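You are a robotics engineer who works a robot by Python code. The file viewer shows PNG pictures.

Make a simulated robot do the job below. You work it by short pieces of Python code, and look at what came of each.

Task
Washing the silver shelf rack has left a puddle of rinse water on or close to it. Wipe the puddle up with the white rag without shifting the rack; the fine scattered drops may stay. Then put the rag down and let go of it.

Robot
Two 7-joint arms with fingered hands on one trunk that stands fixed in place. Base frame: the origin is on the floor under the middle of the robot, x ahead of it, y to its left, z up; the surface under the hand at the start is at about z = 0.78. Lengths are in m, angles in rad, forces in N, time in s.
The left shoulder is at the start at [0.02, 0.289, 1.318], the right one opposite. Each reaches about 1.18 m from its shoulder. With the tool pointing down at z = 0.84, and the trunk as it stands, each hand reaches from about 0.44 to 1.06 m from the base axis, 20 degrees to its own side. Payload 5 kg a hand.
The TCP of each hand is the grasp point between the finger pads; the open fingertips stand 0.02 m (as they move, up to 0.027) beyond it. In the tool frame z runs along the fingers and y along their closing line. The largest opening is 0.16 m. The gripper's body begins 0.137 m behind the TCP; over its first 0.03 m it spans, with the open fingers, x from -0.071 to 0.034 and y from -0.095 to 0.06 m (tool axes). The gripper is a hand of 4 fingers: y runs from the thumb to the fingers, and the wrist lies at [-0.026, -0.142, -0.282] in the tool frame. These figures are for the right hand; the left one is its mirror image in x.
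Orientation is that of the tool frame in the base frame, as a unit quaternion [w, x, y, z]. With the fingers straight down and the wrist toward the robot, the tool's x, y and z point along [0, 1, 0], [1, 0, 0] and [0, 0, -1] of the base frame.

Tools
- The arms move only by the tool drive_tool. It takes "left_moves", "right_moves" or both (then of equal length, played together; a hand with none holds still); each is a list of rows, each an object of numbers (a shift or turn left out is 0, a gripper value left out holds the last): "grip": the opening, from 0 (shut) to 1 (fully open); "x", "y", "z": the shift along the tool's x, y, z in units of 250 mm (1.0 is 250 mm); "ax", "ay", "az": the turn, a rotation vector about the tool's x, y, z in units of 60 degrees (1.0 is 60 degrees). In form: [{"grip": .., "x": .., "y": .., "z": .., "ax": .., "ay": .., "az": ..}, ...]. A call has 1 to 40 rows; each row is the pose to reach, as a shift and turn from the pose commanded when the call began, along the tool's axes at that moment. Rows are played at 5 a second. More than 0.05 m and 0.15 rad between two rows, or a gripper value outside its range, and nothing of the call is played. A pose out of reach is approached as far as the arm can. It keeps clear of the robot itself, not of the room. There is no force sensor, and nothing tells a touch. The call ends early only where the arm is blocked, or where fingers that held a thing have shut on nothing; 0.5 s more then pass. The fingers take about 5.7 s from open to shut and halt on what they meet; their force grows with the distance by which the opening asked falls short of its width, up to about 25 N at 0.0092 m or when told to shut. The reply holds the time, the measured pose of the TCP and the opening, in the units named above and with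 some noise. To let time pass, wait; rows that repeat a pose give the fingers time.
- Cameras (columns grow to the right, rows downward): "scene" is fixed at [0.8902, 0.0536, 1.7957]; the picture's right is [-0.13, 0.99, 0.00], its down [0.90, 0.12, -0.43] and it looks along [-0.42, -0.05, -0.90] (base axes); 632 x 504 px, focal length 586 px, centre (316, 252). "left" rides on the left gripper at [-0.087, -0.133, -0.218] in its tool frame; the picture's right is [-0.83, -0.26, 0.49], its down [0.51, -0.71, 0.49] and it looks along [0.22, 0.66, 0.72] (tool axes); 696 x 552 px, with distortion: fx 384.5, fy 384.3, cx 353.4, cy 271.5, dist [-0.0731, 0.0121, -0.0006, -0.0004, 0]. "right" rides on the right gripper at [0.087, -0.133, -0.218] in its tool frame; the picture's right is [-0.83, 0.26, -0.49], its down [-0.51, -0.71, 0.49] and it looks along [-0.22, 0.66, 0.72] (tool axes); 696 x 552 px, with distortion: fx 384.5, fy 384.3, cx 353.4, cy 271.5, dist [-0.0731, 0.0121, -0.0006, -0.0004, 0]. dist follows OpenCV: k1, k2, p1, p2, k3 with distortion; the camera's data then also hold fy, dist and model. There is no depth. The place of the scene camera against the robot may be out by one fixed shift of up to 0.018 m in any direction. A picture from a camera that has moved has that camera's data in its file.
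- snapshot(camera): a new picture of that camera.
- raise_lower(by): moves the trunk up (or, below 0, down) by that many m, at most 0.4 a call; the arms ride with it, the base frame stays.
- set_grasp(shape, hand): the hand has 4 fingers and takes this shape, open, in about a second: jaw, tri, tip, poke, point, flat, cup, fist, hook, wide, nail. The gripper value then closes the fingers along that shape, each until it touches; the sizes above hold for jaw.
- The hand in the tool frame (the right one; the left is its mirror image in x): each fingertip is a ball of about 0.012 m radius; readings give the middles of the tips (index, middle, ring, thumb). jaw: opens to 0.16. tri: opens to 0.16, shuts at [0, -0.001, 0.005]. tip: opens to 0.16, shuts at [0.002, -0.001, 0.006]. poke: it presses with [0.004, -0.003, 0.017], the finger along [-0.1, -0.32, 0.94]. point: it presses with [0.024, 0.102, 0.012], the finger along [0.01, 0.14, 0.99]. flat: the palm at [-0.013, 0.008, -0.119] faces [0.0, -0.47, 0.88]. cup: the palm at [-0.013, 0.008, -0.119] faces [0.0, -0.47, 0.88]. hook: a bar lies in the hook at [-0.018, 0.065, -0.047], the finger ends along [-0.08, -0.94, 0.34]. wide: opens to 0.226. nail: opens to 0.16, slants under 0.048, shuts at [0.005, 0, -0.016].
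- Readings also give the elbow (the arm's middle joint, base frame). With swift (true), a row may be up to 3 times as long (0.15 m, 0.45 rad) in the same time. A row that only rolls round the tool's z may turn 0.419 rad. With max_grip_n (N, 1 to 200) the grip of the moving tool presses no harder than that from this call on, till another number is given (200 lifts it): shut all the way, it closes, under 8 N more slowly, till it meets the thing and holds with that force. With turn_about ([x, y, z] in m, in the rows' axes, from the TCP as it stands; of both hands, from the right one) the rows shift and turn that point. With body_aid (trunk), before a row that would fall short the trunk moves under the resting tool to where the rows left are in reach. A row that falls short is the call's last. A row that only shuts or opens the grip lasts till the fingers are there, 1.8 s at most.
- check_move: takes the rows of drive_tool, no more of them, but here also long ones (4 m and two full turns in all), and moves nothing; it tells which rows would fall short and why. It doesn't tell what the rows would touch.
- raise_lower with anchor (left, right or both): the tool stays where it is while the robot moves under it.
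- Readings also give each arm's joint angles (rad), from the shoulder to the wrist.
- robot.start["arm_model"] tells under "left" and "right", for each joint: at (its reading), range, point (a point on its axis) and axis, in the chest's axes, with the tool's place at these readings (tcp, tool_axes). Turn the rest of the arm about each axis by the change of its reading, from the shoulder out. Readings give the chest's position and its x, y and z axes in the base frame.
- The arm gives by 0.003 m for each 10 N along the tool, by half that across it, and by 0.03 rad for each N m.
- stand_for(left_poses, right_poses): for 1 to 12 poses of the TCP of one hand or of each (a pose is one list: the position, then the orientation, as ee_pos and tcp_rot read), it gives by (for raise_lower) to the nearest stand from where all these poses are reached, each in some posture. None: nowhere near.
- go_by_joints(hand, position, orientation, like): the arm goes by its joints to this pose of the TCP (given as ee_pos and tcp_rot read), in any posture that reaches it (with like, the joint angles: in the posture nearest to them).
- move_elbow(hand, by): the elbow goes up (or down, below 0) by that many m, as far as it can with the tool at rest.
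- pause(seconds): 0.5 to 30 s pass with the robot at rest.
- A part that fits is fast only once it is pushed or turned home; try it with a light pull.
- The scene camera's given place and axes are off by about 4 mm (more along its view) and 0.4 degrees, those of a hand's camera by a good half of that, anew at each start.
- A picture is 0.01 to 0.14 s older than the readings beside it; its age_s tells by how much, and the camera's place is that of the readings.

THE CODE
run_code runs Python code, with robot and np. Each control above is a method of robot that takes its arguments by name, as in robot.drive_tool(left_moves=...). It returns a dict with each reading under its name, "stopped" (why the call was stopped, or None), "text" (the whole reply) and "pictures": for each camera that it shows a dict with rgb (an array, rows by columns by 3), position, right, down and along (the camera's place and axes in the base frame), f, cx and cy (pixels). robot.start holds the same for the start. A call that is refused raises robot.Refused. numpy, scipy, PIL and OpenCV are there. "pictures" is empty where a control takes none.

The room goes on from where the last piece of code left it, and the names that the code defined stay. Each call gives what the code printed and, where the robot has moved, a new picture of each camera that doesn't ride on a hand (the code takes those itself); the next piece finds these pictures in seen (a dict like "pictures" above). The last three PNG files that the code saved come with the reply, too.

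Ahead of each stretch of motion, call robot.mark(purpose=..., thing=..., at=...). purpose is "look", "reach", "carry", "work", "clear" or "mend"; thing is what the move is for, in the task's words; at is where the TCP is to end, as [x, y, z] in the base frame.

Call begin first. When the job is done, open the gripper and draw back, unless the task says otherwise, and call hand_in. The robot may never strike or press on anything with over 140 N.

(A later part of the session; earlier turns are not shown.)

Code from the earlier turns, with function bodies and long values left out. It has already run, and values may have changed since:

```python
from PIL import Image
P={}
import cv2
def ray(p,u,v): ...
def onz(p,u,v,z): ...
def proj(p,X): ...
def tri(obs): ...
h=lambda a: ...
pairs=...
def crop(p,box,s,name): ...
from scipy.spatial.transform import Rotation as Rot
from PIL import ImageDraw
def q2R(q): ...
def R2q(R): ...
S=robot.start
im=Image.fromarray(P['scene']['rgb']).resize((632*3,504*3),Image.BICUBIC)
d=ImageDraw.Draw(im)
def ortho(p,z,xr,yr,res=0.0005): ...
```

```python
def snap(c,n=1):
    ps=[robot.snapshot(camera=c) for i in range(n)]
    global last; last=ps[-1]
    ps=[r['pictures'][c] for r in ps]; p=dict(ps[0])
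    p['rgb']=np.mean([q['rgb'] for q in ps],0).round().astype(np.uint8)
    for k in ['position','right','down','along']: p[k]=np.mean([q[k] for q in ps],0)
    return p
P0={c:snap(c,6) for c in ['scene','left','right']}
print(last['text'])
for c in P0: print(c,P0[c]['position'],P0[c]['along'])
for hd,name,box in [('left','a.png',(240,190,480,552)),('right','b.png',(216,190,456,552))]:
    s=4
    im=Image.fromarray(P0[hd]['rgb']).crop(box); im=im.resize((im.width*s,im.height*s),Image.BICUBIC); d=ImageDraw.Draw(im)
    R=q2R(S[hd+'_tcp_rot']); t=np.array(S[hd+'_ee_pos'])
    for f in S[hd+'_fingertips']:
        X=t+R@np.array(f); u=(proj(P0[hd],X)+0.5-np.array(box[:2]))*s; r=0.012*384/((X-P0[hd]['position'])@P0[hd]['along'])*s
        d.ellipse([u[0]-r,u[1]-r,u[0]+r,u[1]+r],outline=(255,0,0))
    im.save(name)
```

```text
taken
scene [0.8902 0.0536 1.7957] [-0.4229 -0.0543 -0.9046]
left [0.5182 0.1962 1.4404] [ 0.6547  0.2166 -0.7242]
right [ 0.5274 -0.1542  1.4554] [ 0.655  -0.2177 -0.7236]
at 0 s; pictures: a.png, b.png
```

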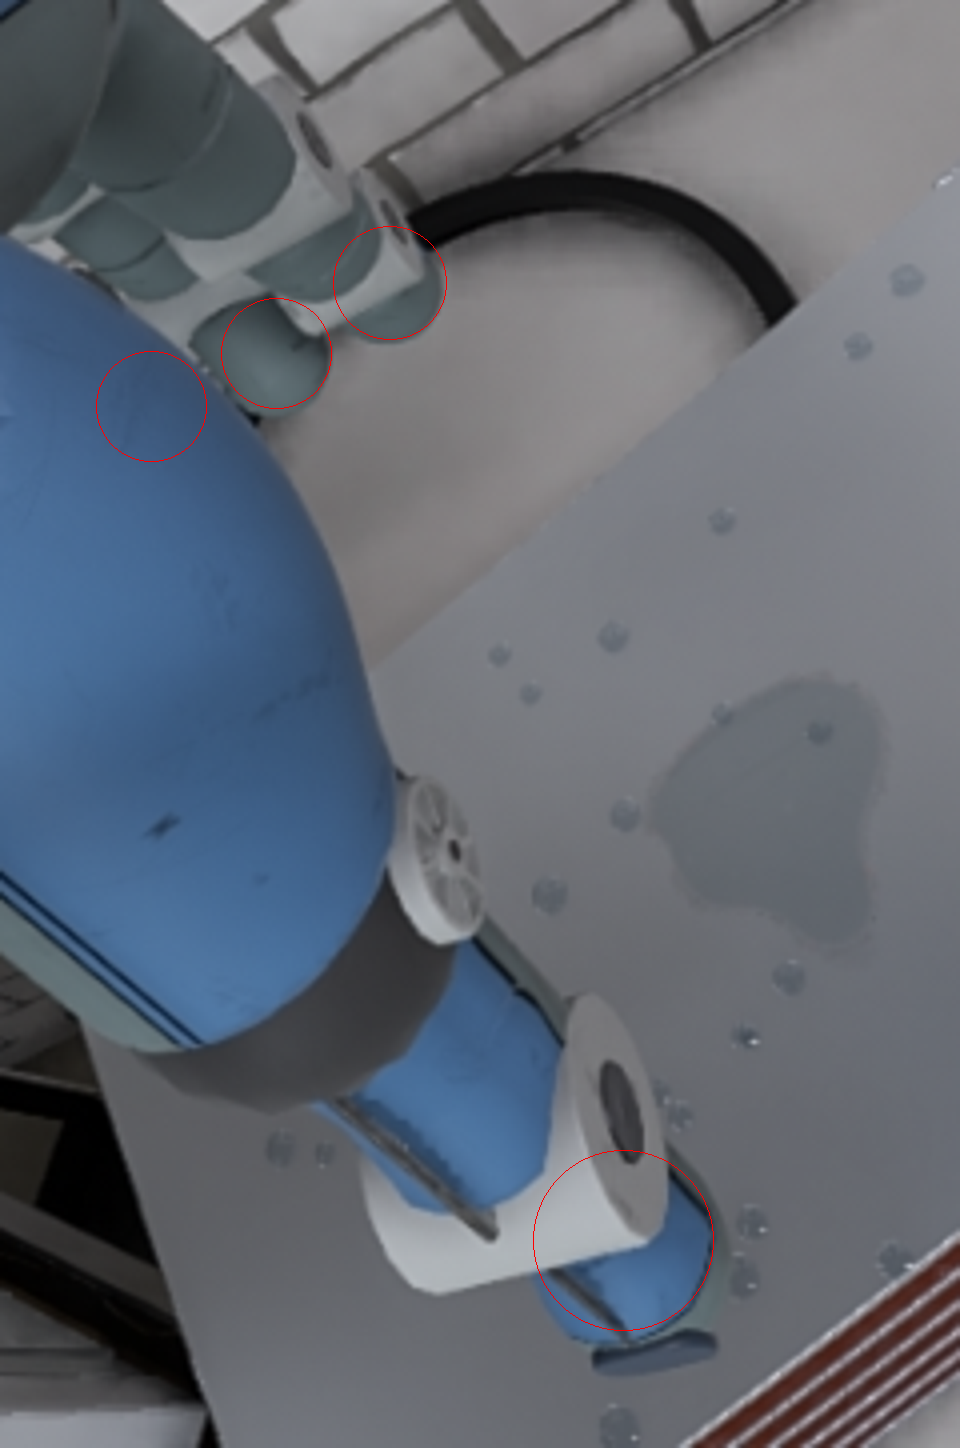

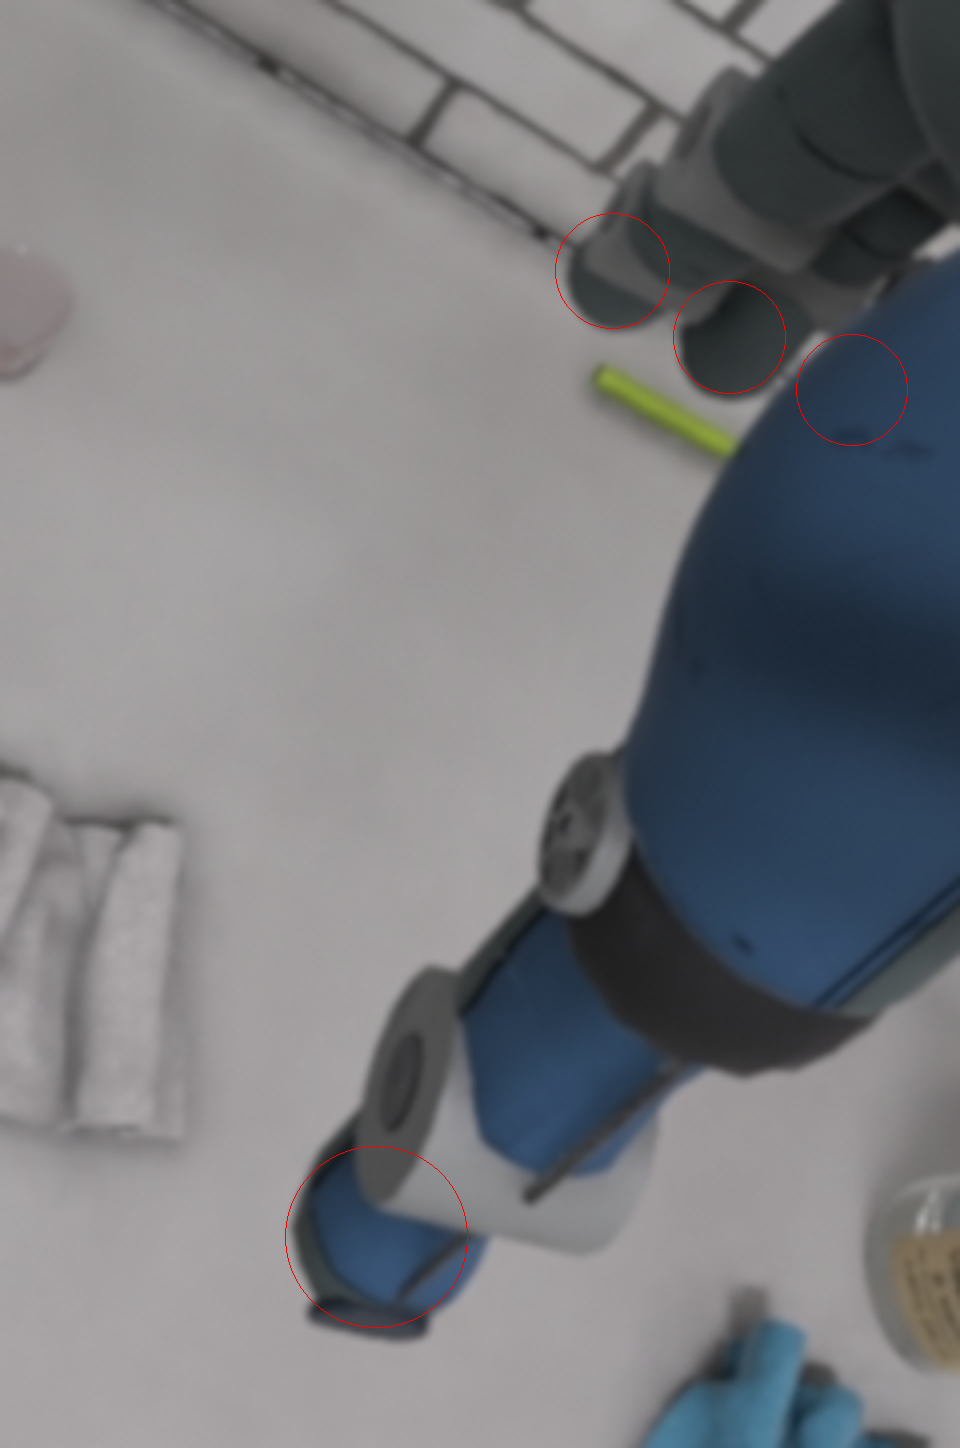

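```python
from scipy.ndimage import map_coordinates, gaussian_filter
def edgepts(p,a,b,n=25,w=4):
    g=gaussian_filter(p['rgb'].astype(float).mean(2),0.7); a=np.array(a,float);b=np.array(b,float)
    t=(b-a)/np.linalg.norm(b-a); nn=np.array([-t[1],t[0]]); out=[]
    s=np.arange(-w,w,0.05)
    for k in np.linspace(0,1,n):
        c=a+(b-a)*k; q=c[None]+s[:,None]*nn; v=map_coordinates(g,[q[:,1],q[:,0]],order=3,mode='nearest'); i=np.argmax(np.abs(np.gradient(v))); out.append(q[i])
    return np.array(out)
E={'scene':edgepts(P0['scene'],h((130,540)),h((520,586))),'left':edgepts(P0['left'],h((1120,1088)),h((1380,982)))
,'right':edgepts(P0['right'],h((12,982)),h((285,1090)))}
for z in [0.77,0.78,0.79]:
    for c in E:
        X=np.array([onz(P0[c],*e,z) for e in E[c]]); k=np.polyfit(X[:,1],X[:,0],1); print(z,c,X[0],X[-1],k)
for a in [(765,452),(912,358),(1072,261),(1226,163),(1389,62)]: print('L',onz(P0['left'],*h(a),0.78))
for a in [(252,220),(411,317),(567,411),(703,497)]: print('R',onz(P0['right'],*h(a),0.78))
def Rdown(yaw,tilt=0):
    # yaw: heading of tool y in the base frame (deg); tilt about tool x
    R0=np.array([[0,1,0],[1,0,0],[0,0,-1.]])
    return Rot.from_euler('z',yaw,degrees=True).as_matrix()@R0@Rot.from_euler('x',tilt,degrees=True).as_matrix()
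cmd={hd:(np.array(S[hd+'_ee_pos']),q2R(S[hd+'_tcp_rot'])) for hd in ['left','right']}
def rows(hd,poses):
    p0,R0=cmd[hd]; out=[]
    for ps in poses:
        d=R0.T@(np.array(ps[0])-p0)/0.25; w=Rot.from_matrix(R0.T@ps[1]).as_rotvec()/np.radians(60)
        r=dict(x=float(d[0]),y=float(d[1]),z=float(d[2]),ax=float(w[0]),ay=float(w[1]),az=float(w[2]))
        if len(ps)>2 and ps[2] is not None: r['grip']=float(ps[2])
        out.append(r)
    return out
for yaw in [-90,-75,-60]:
    r=robot.check_move(left_moves=rows('left',[([0.69,0.0,1.12],Rdown(yaw*0.7)),([0.70,-0.17,0.92],Rdown(yaw)),([0.70,-0.19,0.80],Rdown(yaw)),([0.70,-0.1,1.12],Rdown(yaw)),([0.69,0.285,1.12],Rdown(yaw/2)),([0.69,0.285,1.02],Rdown(yaw/2))]))
    print(yaw,r['text'])
```

```text
0.77 scene [ 0.5103 -0.4787  0.77  ] [ 0.5095 -0.1017  0.77  ] [-0.0029  0.5093]
0.77 left [0.5035 0.2565 0.77  ] [0.5044 0.0791 0.77  ] [-0.0047  0.5048]
0.77 right [ 0.5098 -0.0238  0.77  ] [ 0.5104 -0.2109  0.77  ] [-0.0028  0.5098]
0.78 scene [ 0.514  -0.4735  0.78  ] [ 0.5132 -0.1002  0.78  ] [-0.0029  0.513 ]
0.78 left [0.5037 0.2556 0.78  ] [0.5046 0.0809 0.78  ] [-0.0047  0.505 ]
0.78 right [ 0.5101 -0.0257  0.78  ] [ 0.5107 -0.2101  0.78  ] [-0.0028  0.51  ]
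0.79 scene [ 0.5177 -0.4683  0.79  ] [ 0.5169 -0.0987  0.79  ] [-0.0029  0.5167]
0.79 left [0.504  0.2547 0.79  ] [0.5049 0.0826 0.79  ] [-0.0047  0.5052]
0.79 right [ 0.5103 -0.0276  0.79  ] [ 0.5109 -0.2092  0.79  ] [-0.0028  0.5103]
L [1.1948 0.2841 0.78  ]
L [1.1981 0.0785 0.78  ]
L [ 1.1946 -0.1279  0.78  ]
L [ 1.198  -0.3222  0.78  ]
L [ 1.198  -0.5185  0.78  ]
R [1.2009 0.2771 0.78  ]
R [1.202  0.0753 0.78  ]
R [ 1.2053 -0.1331  0.78  ]
R [ 1.2027 -0.3311  0.78  ]
-90 every row is in reach
left fingertips at the last pose, as now bent (base frame): [[0.747, 0.212, 1.017], [0.768, 0.233, 1.016], [0.79, 0.253, 1.022], [0.624, 0.35, 1.018]]
-75 every row is in reach
left fingertips at the last pose, as now bent (base frame): [[0.755, 0.22, 1.017], [0.775, 0.243, 1.016], [0.793, 0.266, 1.022], [0.616, 0.341, 1.018]]
-60 every row is in reach
left fingertips at the last pose, as now bent (base frame): [[0.763, 0.229, 1.017], [0.779, 0.255, 1.016], [0.795, 0.279, 1.022], [0.609, 0.331, 1.018]]
at 0 s; pictures: scene
```

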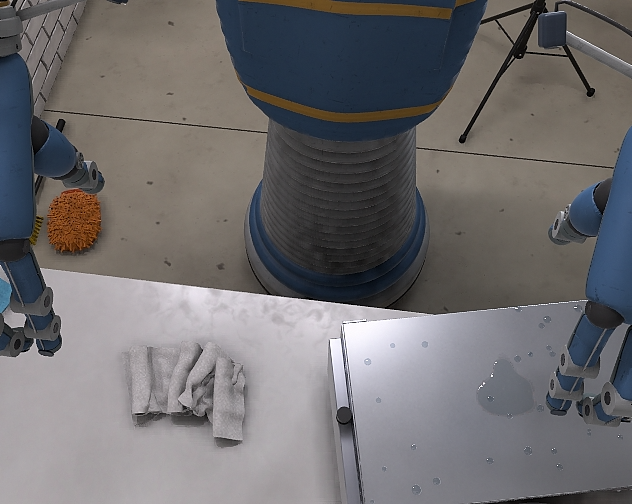

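```python
from scipy.optimize import least_squares
def adj(p,v):
    q=dict(p); R=Rot.from_rotvec(v[3:]).as_matrix(); q['position']=p['position']+v[:3]
    for k in ['right','down','along']: q[k]=R@p[k]
    return q
c7=lambda a,box,s=7:(a[0]/s+box[0]-0.5,a[1]/s+box[1]-0.5)
sb=(100,320); rb=(115,325)
ragp={'r2near':((575,150),(555,972)),'r2far':((472,645),(800,460)),'r3near':((765,153),(345,908)),'r4near':((825,260),(318,705)),'r1near':((215,185),(975,1020)),'r1far':((226,655),(1022,500)),'r3tip':((546,555),(708,478)),'r4far':((795,815),(530,182)),'r4out':((997,840),(350,135)),'corner':((152,230),(1027,1048))}
obs=[]
for a,b in pairs[:-1]: obs.append({'scene':h(a),'left':h(b)})
obs[5]['right']=h((87,347)); obs[6]['right']=h((49,294)); nd=len(obs)
obs.append({'scene':h((687,831)),'left':h((1147,530)),'right':h((99,467))})
for k,(a,b) in ragp.items(): obs.append({'scene':c7(a,sb),'right':c7(b,rb)})
obs[-2]['left']=h((1326,547))
for a,b in [((765,452),(252,220)),((912,358),(411,317)),((1072,261),(567,411)),((1226,163),(703,497))]: obs.append({'left':h(a),'right':h(b)})
tipW=lambda hd,i: np.array(S[hd+'_ee_pos'])+q2R(S[hd+'_tcp_rot'])@np.array(S[hd+'_fingertips'][i])
known=[('scene',tipW('left',3),c7((1678,702),(0,0),3)),('scene',tipW('right',3),c7((281,548),(0,0),3)),('scene',tipW('left',0),c7((1675,1201),(0,0),3)),('scene',tipW('right',0),c7((148,1026),(0,0),3)),
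('left',tipW('left',0),c7((390,288),(240,190),4)),('left',tipW('left',1),c7((275,360),(240,190),4)),('left',tipW('left',3),c7((628,1255),(240,190),4)),
('right',tipW('right',0),c7((622,276),(216,190),4)),('right',tipW('right',1),c7((735,345),(216,190),4)),('right',tipW('right',3),c7((388,1226),(216,190),4))]
X0=np.array([tri([(P0[c],*o[c]) for c in o])[0] for o in obs]); cams=['scene','left','right']
def res(v):
    C={c:adj(P0[c],v[6*i:6*i+6]) for i,c in enumerate(cams)}; X=v[19:].reshape(-1,3); r=[]
    r+=list(v[0:3]/0.01)+list(v[3:6]/0.006)+list(v[6:9]/0.002)+list(v[9:12]/0.004)+list(v[12:15]/0.002)+list(v[15:18]/0.004)
    for j,(o,x) in enumerate(zip(obs,X)):
        for c in o: r+=list((proj(C[c],x)-o[c])/(0.5 if j<nd else 1.2))
    for c,x,u in known: r+=list((proj(C[c],x)-u)/2)
    r+=list((X[:nd,2]-v[18])/0.0005)
    return np.array(r)
sol=least_squares(res,np.r_[np.zeros(18),0.997,X0.ravel()],x_scale=0.01); v=sol.x
print(v[:18].reshape(3,6),v[18],np.sqrt(np.linalg.inv(sol.jac.T@sol.jac)[18,18]),np.sqrt(np.mean(sol.fun**2)))
X=v[19:].reshape(-1,3)
for k,x in zip(['knob']+list(ragp)+['w']*4,X[nd:]): print(k,x)
drops=X[:nd].copy(); vs=v[:6].copy(); vl=v[6:12].copy(); vr=v[12:18].copy()
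print(robot.check_move(left_moves=rows('left',[([0.68,-0.03,1.11],Rdown(-70)),([0.685,-0.19,0.81],Rdown(-88)),([0.70,-0.05,1.18],Rdown(-80)),([0.71,0.18,1.03],Rdown(-77)),([0.655,0.44,1.02],Rdown(-77))]))['text'])
```

```text
[[-0.0066  0.0023  0.0007 -0.0035 -0.0009 -0.0005]
 [ 0.0004 -0.0001  0.0008 -0.0013 -0.0016 -0.0023]
 [-0.0013  0.0014  0.002   0.0028  0.0024  0.0016]] 1.0071523776833793 0.0022567360020677094 0.3956219686730476
knob [0.7445 0.0719 1.0011]
r2near [ 0.6221 -0.2169  0.8093]
r2far [ 0.7426 -0.2147  0.8056]
r3near [ 0.617  -0.1717  0.8074]
r4near [ 0.6463 -0.1468  0.8267]
r1near [ 0.6447 -0.3011  0.8191]
r1far [ 0.7537 -0.2665  0.8182]
r3tip [ 0.7231 -0.1965  0.8262]
r4far [ 0.7713 -0.1289  0.8109]
r4out [ 0.7686 -0.0856  0.7863]
corner [ 0.65   -0.3238  0.7872]
w [1.1978 0.2819 0.7808]
w [1.192  0.0773 0.7884]
w [ 1.1941 -0.129   0.7859]
w [ 1.2008 -0.3268  0.7797]
every row is in reach
left fingertips at the last pose, as now bent (base frame): [[0.665, 0.348, 1.017], [0.694, 0.354, 1.016], [0.723, 0.36, 1.022], [0.634, 0.53, 1.018]]
at 0 s; pictures: scene
```

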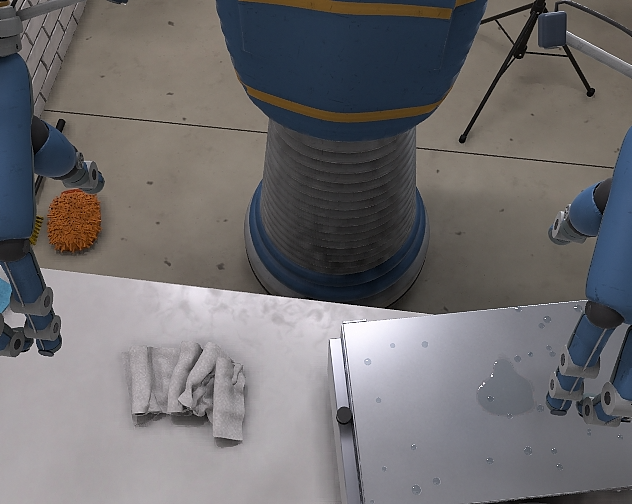

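```python
from scipy.interpolate import CubicSpline, PchipInterpolator
state={'yaw':0.0,'grip':1.0,'tilt':0.0}
def path(wps,n,ease=0.25):
    # wps: list of (x,y,z,yaw,grip), starting from the present command
    W=np.array([[*cmd['left'][0],state['yaw'],state['grip']]]+[list(w) for w in wps],float)
    s=np.r_[0,np.cumsum(np.linalg.norm(np.diff(W[:,:3],axis=0),axis=1)+1e-4)]; s/=s[-1]
    f=PchipInterpolator(s,W)
    t=(np.arange(n)+0.5)/n; vel=np.minimum(1,np.minimum(t,1-t)/ease); vel=np.sin(vel*np.pi/2); u=np.cumsum(vel)/vel.sum()
    return f(np.clip(u,0,1))
def play(Q,grip=True,check=False,**kw):
    poses=[(q[:3],Rdown(q[3]),float(np.clip(q[4],0,1)) if grip else None) for q in Q]
    rr=rows('left',poses)
    if check: return robot.check_move(left_moves=rr)
    r=robot.drive_tool(left_moves=rr,**kw)
    if r['stopped'] is None:
        cmd['left']=(np.array(Q[-1][:3]),Rdown(Q[-1][3])); state['yaw']=Q[-1][3]; state['grip']=Q[-1][4]
    print(r['stopped']); print(r['text']); return r
def show(p,name,s=2):
    im=Image.fromarray(p['rgb']); im.resize((im.width*s,im.height*s),Image.LANCZOS).save(name)
Q=path([(0.668,0.05,1.15,-45,0.85),(0.678,-0.11,1.055,-76,0.72),(0.682,-0.182,0.95,-88,0.66),(0.682,-0.19,0.885,-88,0.66)],20)
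print(np.linalg.norm(np.diff(Q[:,:3],axis=0),axis=1).max(),np.radians(np.abs(np.diff(Q[:,3])).max()))
c=play(Q,check=True); print(c['text'])
if 'every row is in reach' in c['text']:
    robot.mark(purpose='reach',thing='white rag',at=[0.682,-0.19,0.812])
    r1=play(Q)
    P1={c:snap(c,4) for c in ['scene','left','right']}
    show(P1['left'],'a.png'); show(P1['right'],'b.png')
```

```text
0.040255010675106645 0.12141059230946502
every row is in reach
left fingertips at the last pose, as now bent (base frame): [[0.675, -0.282, 0.882], [0.705, -0.282, 0.881], [0.734, -0.282, 0.887], [0.679, -0.098, 0.884]]
None
time: 5.3
left_ee_pos: [0.6834, -0.1896, 0.886]
left_tcp_rot: [0.001, 1.0, 0.017, -0.001]
left_opening: 0.1056
left_shape: jaw
left_fingertips: [[-0.01, 0.0646, 0.006], [0.0185, 0.0646, 0.0061], [0.0481, 0.066, -0.0004], [-0.0001, -0.066, 0.0048]]
left_joint angles: [1.733, -0.056, 0.869, 1.11, -0.405, -0.567, -1.042]
left_elbow: [0.4649, 0.235, 1.3682]
right_ee_pos: [0.6608, -0.2431, 1.2375]
right_tcp_rot: [0.0, 0.707, 0.708, 0.0]
right_opening: 0.1596
right_shape: jaw
right_fingertips: [[0.0111, 0.0907, 0.0051], [-0.0191, 0.0926, 0.0054], [-0.0482, 0.0936, 0.0003], [-0.0006, -0.0931, 0.0026]]
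right_joint angles: [2.911, -0.056, 0.012, 1.983, 0.093, -0.278, -0.038]
right_elbow: [0.1557, -0.2628, 1.7448]
left joints allow a turn about the tool's z of: [0.524, -0.698]
trunk travel left (down, up): [-0.32, 0.37]
chest position: [0.0089, -0.0032, 1.3168]
chest axes: [[1.0, 0.0, -0.0077], [0.0, 1.0, 0.0016], [0.0077, -0.0016, 1.0]]
at 5 s; pictures: scene, a.png, b.png
```

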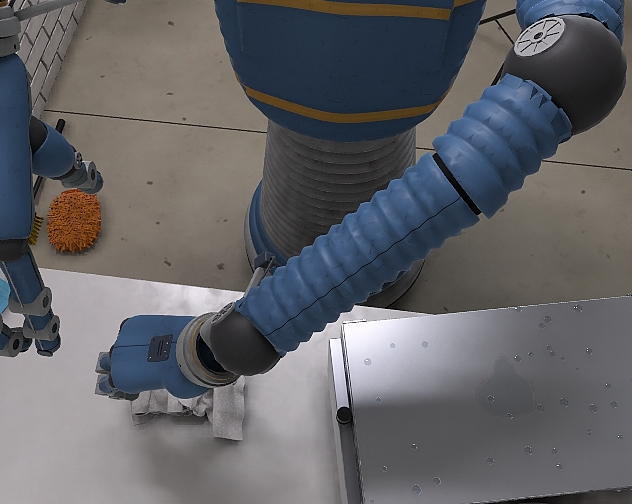

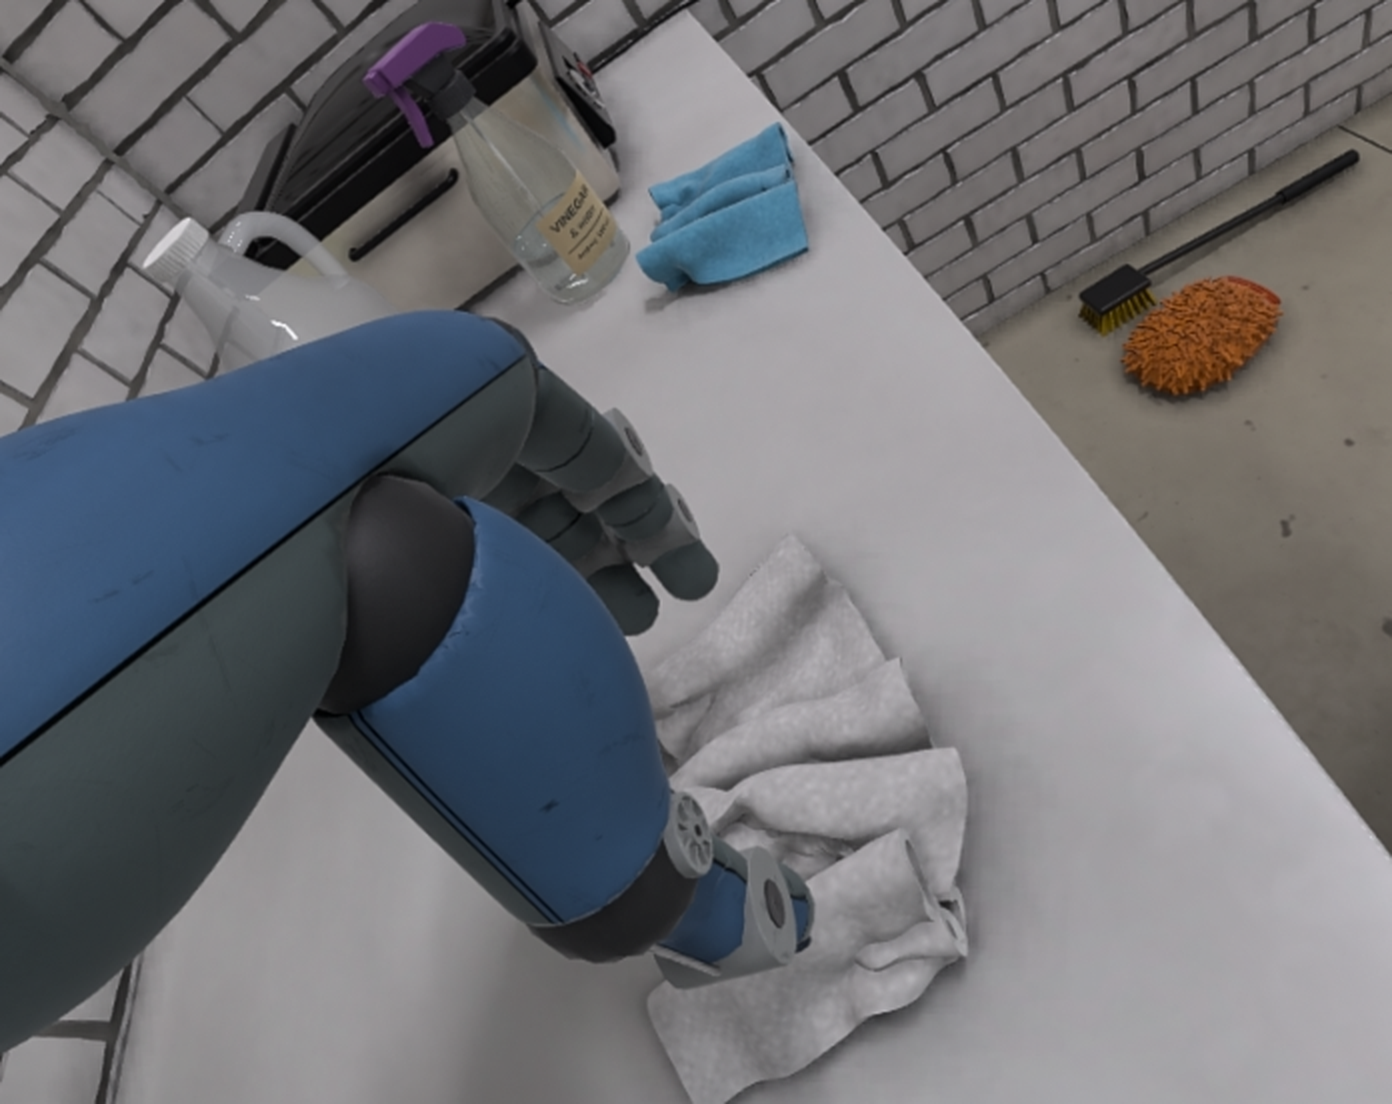

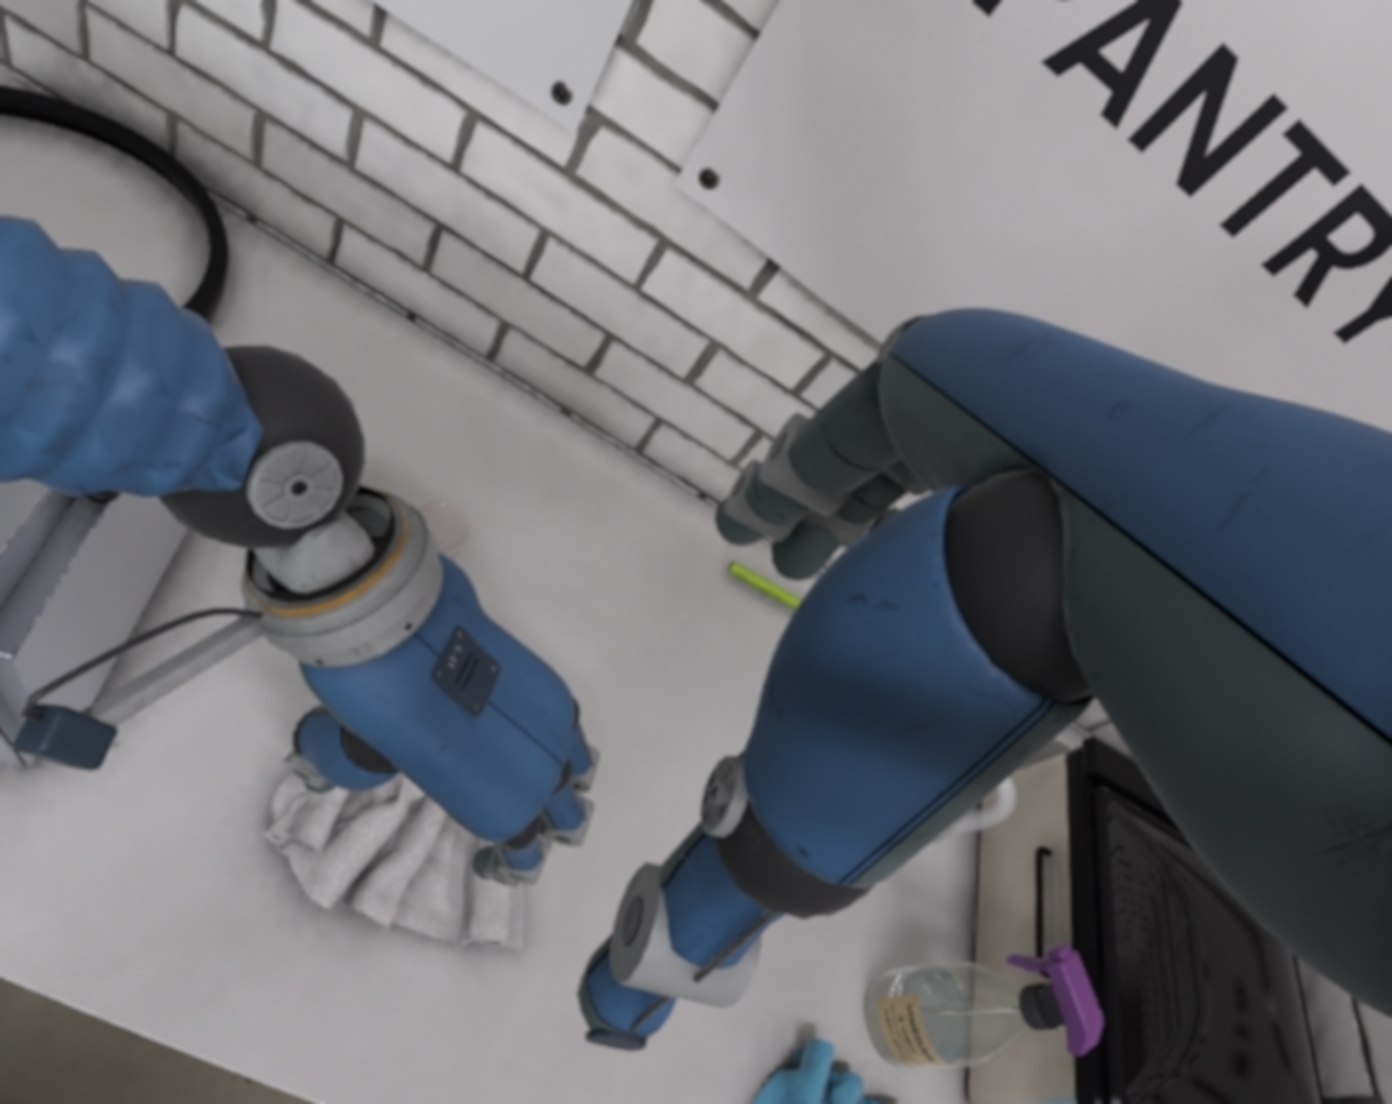

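```python
Sc=adj(P0['scene'],vs); Rc=adj(P0['right'],vr)
for k,u in {'r2near':(899,658),'r3near':(956,749),'r4near':(903,830),'r1near':(793,535),'r4far':(648,1000)}.items():
    a,b=ragp[k]; print(k,tri([(Sc,*c7(a,sb)),(Rc,*c7(b,rb)),(P1['left'],*h(u))]))
e=edgepts(P1['left'],h((860,205)),h((1350,803)))
for z in [0.77,0.78,0.79]:
    X=np.array([onz(P1['left'],*q,z) for q in e]); X2=np.array([onz(Sc,*q,z) for q in E['scene']]); X3=np.array([onz(Rc,*q,z) for q in E['right']]); print(z,X[0],X[-1],X2[0],X2[-1],X3[-1])
box=(280,230,540,552); s=4
im=Image.fromarray(P1['left']['rgb']).crop(box); im=im.resize((im.width*s,im.height*s),Image.BICUBIC); d=ImageDraw.Draw(im)
for f in r1['left_fingertips']:
    X=np.array([0.682,-0.19,0.81])+Rdown(-88)@np.array(f); u=(proj(P1['left'],X)+0.5-np.array(box[:2]))*s; r=0.012*384/((X-P1['left']['position'])@P1['left']['along'])*s
    d.ellipse([u[0]-r,u[1]-r,u[0]+r,u[1]+r],outline=(255,0,0))
im.save('a.png')
crop(P1['scene'],(320,280,632,504),4,'b.png')
```

```text
r2near (array([ 0.6227, -0.2166,  0.8084]), [0.0010719991694217296, 0.0007175242230967005, 0.0017210371909605383])
r3near (array([ 0.6176, -0.171 ,  0.8077]), [0.001553880923997481, 0.0017034322926475789, 0.001730460362966771])
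r4near (array([ 0.6463, -0.1462,  0.8254]), [0.0008135865051165024, 0.0012044265806247347, 0.0011800081496249836])
r1near (array([ 0.6447, -0.3025,  0.8109]), [0.002322180684714318, 0.002379180069001591, 0.0021880947211299264])
r4far (array([ 0.7713, -0.1285,  0.8098]), [0.00187582219790404, 0.0007484819220542385, 0.0011424812773177127])
0.77 [ 0.5106 -0.5743  0.77  ] [ 0.5077 -0.1067  0.77  ] [ 0.5035 -0.4809  0.77  ] [ 0.5033 -0.1029  0.77  ] [ 0.5075 -0.2078  0.77  ]
0.78 [ 0.5131 -0.5589  0.78  ] [ 0.5102 -0.1053  0.78  ] [ 0.5072 -0.4757  0.78  ] [ 0.507  -0.1014  0.78  ] [ 0.5077 -0.207   0.78  ]
0.79 [ 0.5155 -0.5435  0.79  ] [ 0.5127 -0.104   0.79  ] [ 0.5109 -0.4704  0.79  ] [ 0.5107 -0.0998  0.79  ] [ 0.508  -0.2062  0.79  ]
at 5 s; pictures: a.png, b.png
```

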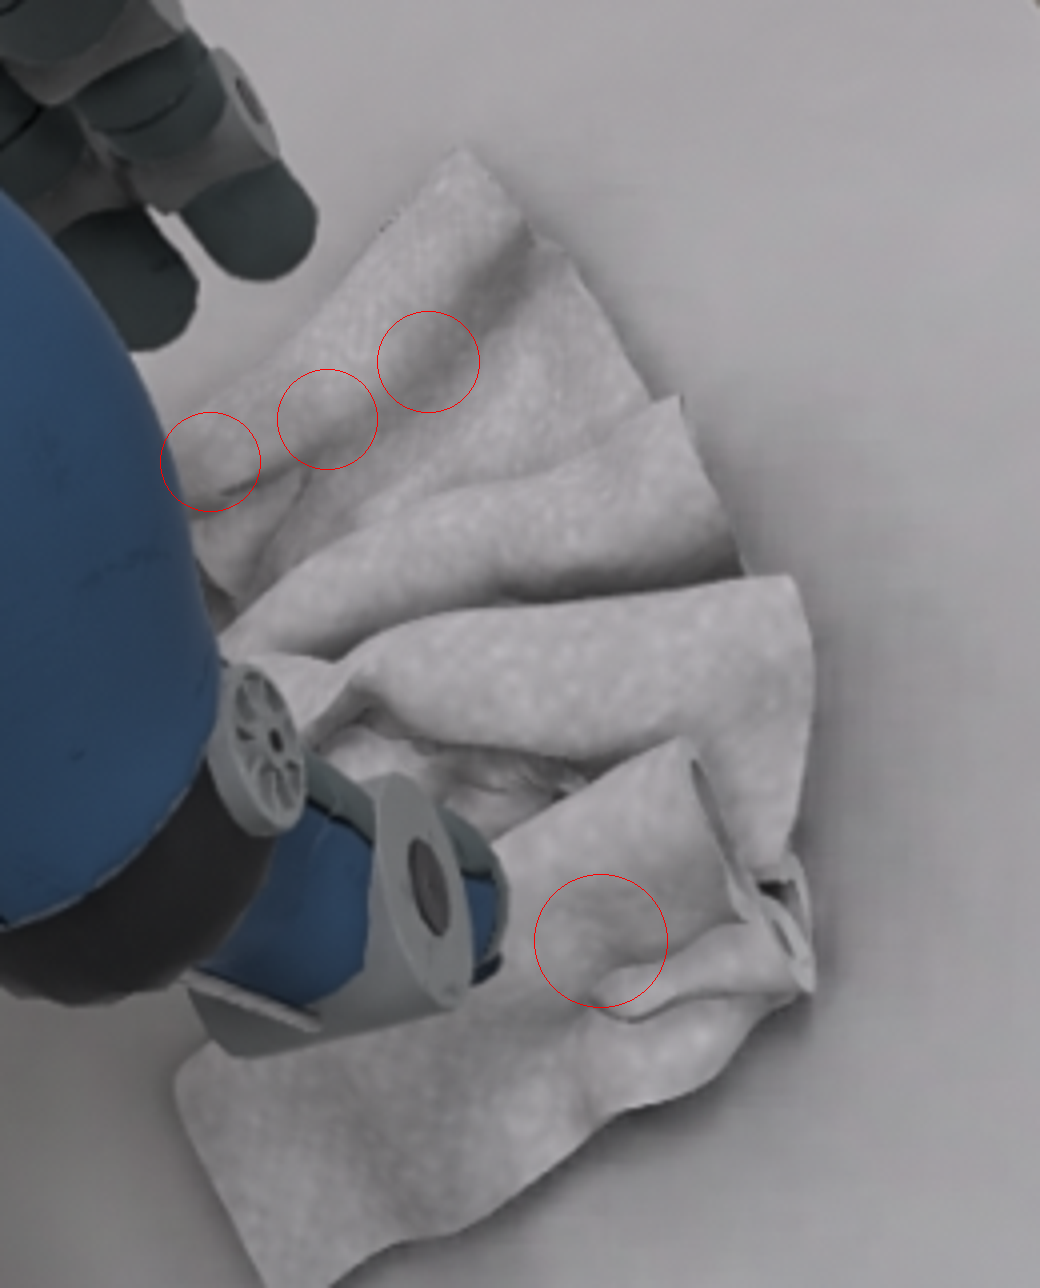

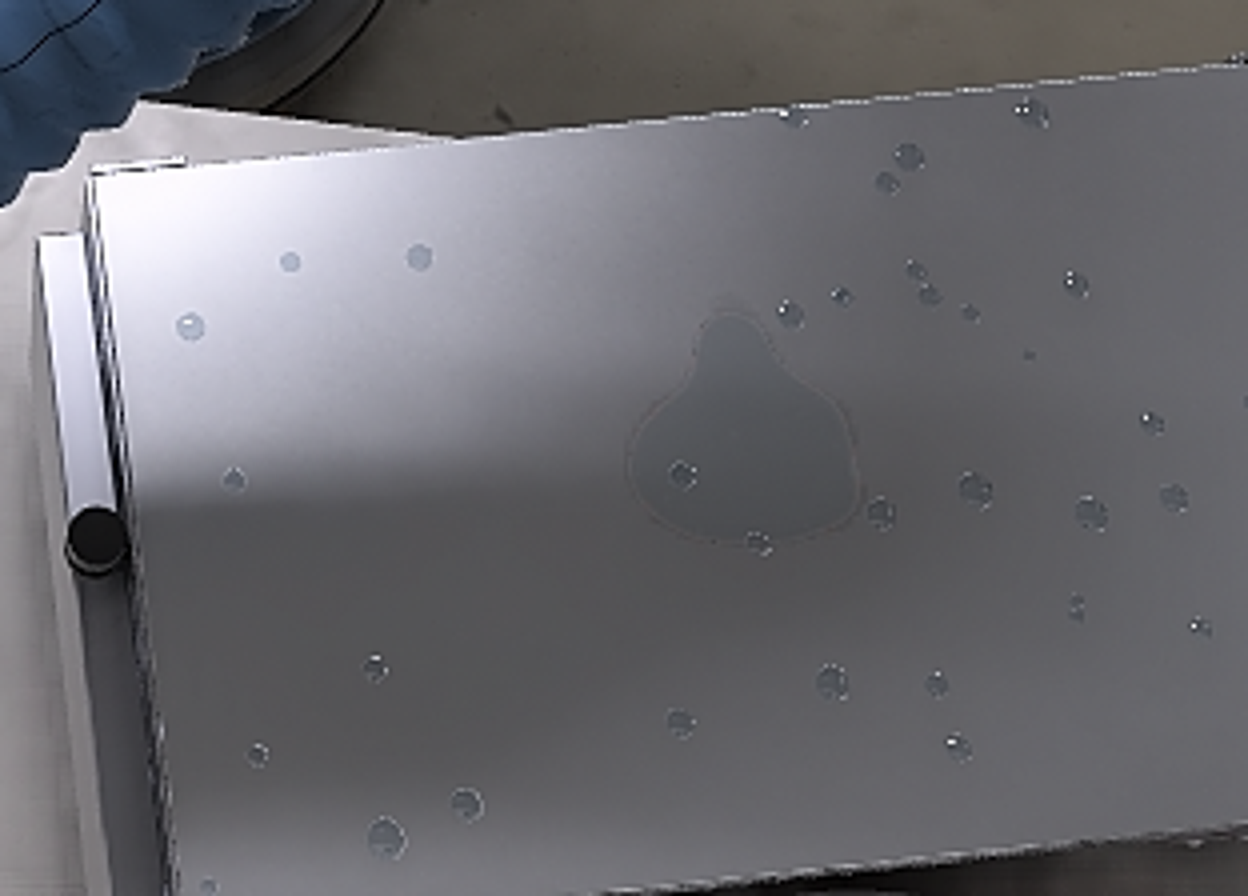

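```python
Q=path([(0.682,-0.187,0.808,-88,0.66)],6,0.4)
Q=np.vstack([Q,[0.682,-0.187,0.808,-88,0.42],[0.682,-0.187,0.808,-88,0.2],[0.682,-0.187,0.808,-88,0.0]])
robot.mark(purpose='reach',thing='white rag',at=[0.682,-0.187,0.808])
r2=play(Q)
P2={c:snap(c,3) for c in ['scene','left','right']}
show(P2['left'],'a.png'); crop(P2['right'],(60,270,340,520),4,'b.png')
```

```text
None
time: 8.7
left_ee_pos: [0.6812, -0.1883, 0.8112]
left_tcp_rot: [0.001, 1.0, 0.016, 0.001]
left_opening: 0.0385
left_shape: jaw
left_fingertips: [[-0.0103, 0.0254, 0.0046], [0.0188, 0.0282, 0.0045], [0.0482, 0.0282, 0.0018], [-0.001, -0.0269, 0.0021]]
left_joint angles: [1.602, -0.079, 0.857, 1.019, -0.419, -0.541, -1.114]
left_elbow: [0.4635, 0.2291, 1.3067]
right_ee_pos: [0.6609, -0.2432, 1.2375]
right_tcp_rot: [0.0, 0.707, 0.708, 0.0]
right_opening: 0.1596
right_shape: jaw
right_fingertips: [[0.0111, 0.0907, 0.0051], [-0.0191, 0.0926, 0.0054], [-0.0482, 0.0936, 0.0003], [-0.0006, -0.0931, 0.0026]]
right_joint angles: [2.911, -0.056, 0.012, 1.983, 0.093, -0.278, -0.038]
right_elbow: [0.1557, -0.2628, 1.7448]
left joints allow a turn about the tool's z of: [0.524, -0.698]
trunk travel left (down, up): [-0.32, 0.37]
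chest position: [0.0088, -0.0032, 1.3168]
chest axes: [[1.0, 0.0, -0.0076], [0.0, 1.0, 0.0017], [0.0076, -0.0017, 1.0]]
at 9 s; pictures: scene, a.png, b.png
```

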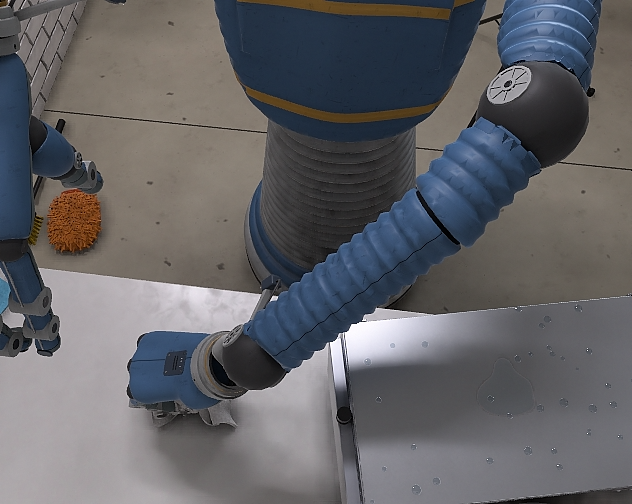

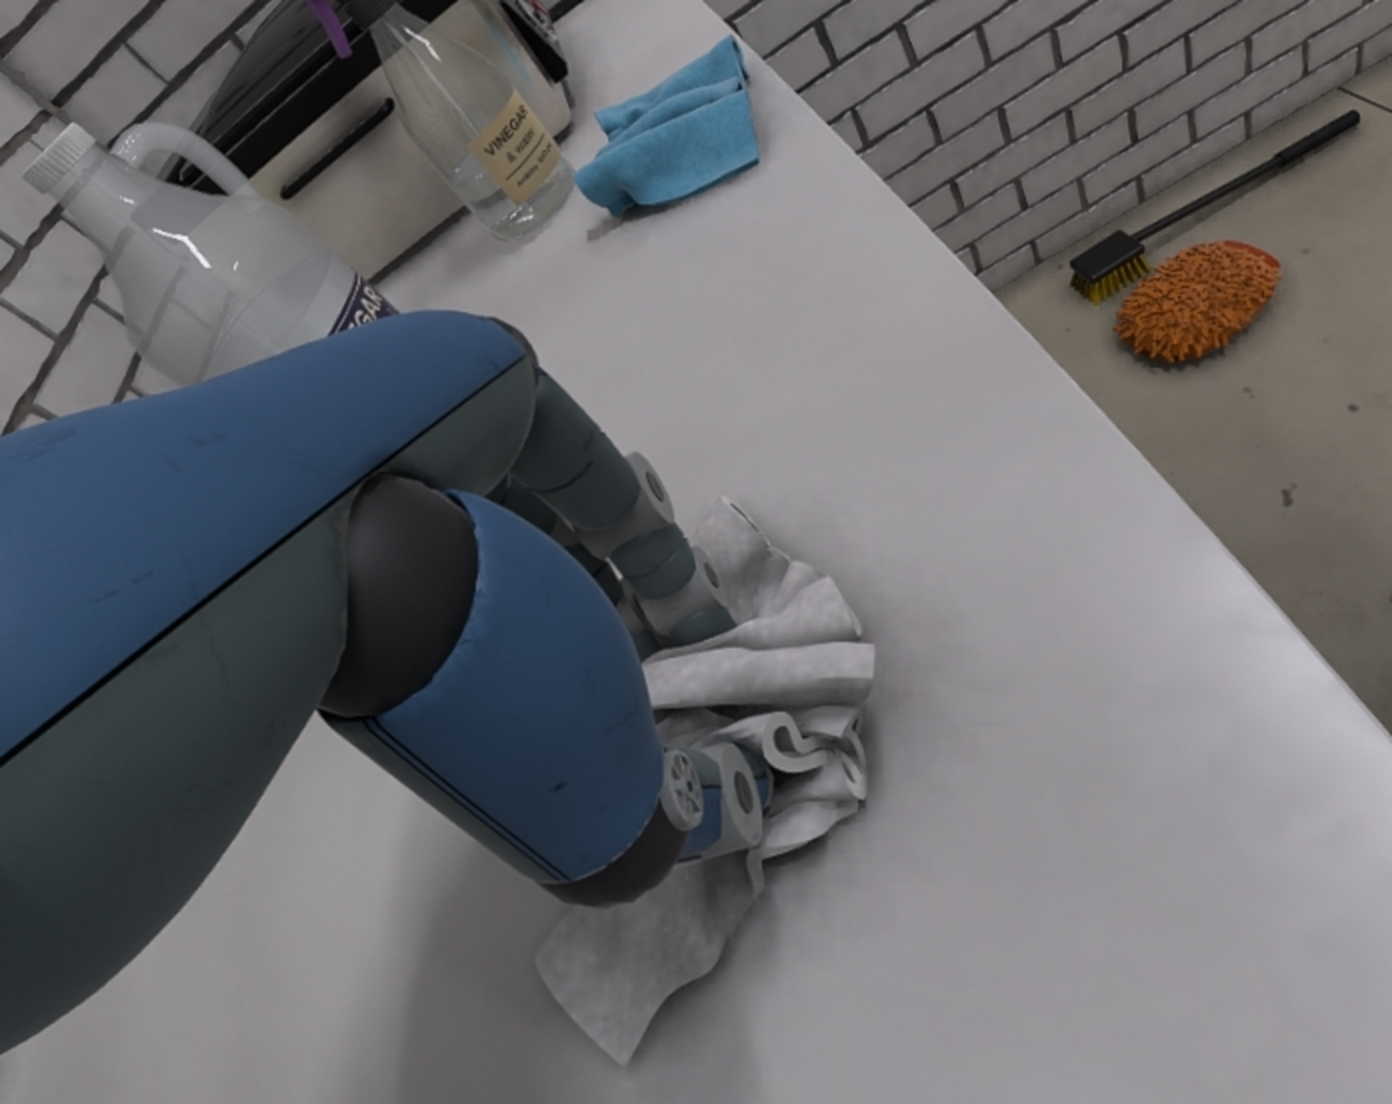

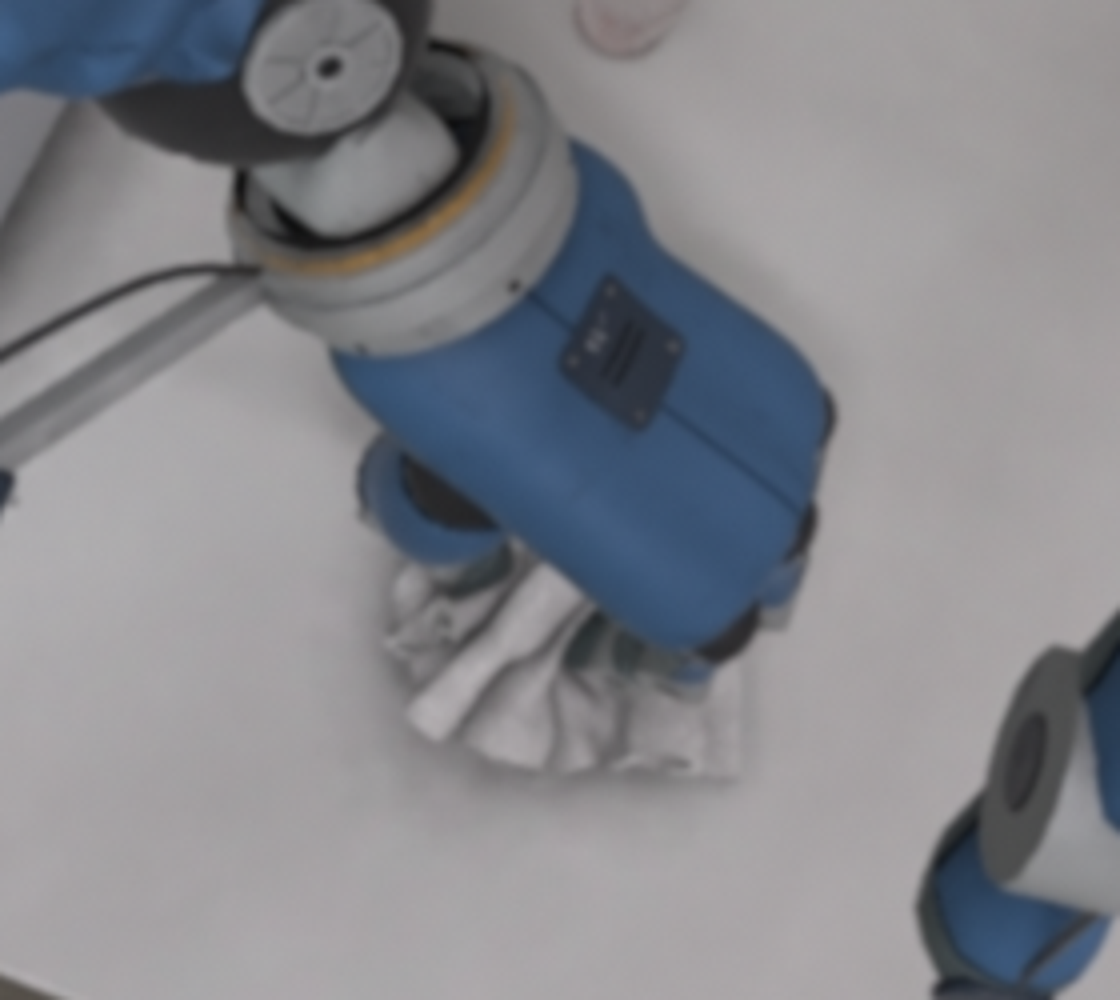

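```python
Q=path([(0.682,-0.18,0.92,-88,0),(0.686,-0.11,1.07,-84,0),(0.694,0.0,1.155,-80,0),(0.705,0.14,1.145,-77,0)],22,0.3)
print(np.linalg.norm(np.diff(Q[:,:3],axis=0),axis=1).max())
robot.mark(purpose='carry',thing='white rag',at=[0.705,0.14,1.145])
r3=play(Q,grip=False)
P3={c:snap(c,4) for c in ['scene','left','right']}
show(P3['left'],'a.png'); show(P3['right'],'b.png'); crop(P3['scene'],(300,260,632,504),4,'c.png')
```

```text
0.03599988901464834
None
time: 14.2
left_ee_pos: [0.7048, 0.1414, 1.147]
left_tcp_rot: [0.0, 0.994, 0.111, 0.0]
left_opening: 0.0253
left_shape: jaw
left_fingertips: [[-0.01, 0.0222, 0.0057], [0.0195, 0.0229, 0.0053], [0.0485, 0.0205, -0.0001], [0.0001, -0.0262, 0.004]]
left_joint angles: [2.229, 0.538, 0.777, 1.492, -0.389, -0.827, -1.019]
left_elbow: [0.3483, 0.4961, 1.5395]
right_ee_pos: [0.6609, -0.241, 1.238]
right_tcp_rot: [0.001, 0.707, 0.708, -0.001]
right_opening: 0.1596
right_shape: jaw
right_fingertips: [[0.0111, 0.0907, 0.0051], [-0.0191, 0.0926, 0.0054], [-0.0482, 0.0936, 0.0003], [-0.0006, -0.0931, 0.0026]]
right_joint angles: [2.909, -0.054, 0.01, 1.981, 0.091, -0.278, -0.04]
right_elbow: [0.1584, -0.2644, 1.7463]
left joints allow a turn about the tool's z of: [1.396, -1.571]
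trunk travel left (down, up): [-0.32, 0.37]
chest position: [0.0089, 0.0005, 1.3163]
chest axes: [[1.0, 0.0001, -0.0074], [-0.0001, 1.0, -0.0005], [0.0074, 0.0005, 1.0]]
at 14 s; pictures: scene, a.png, b.png, c.png
```

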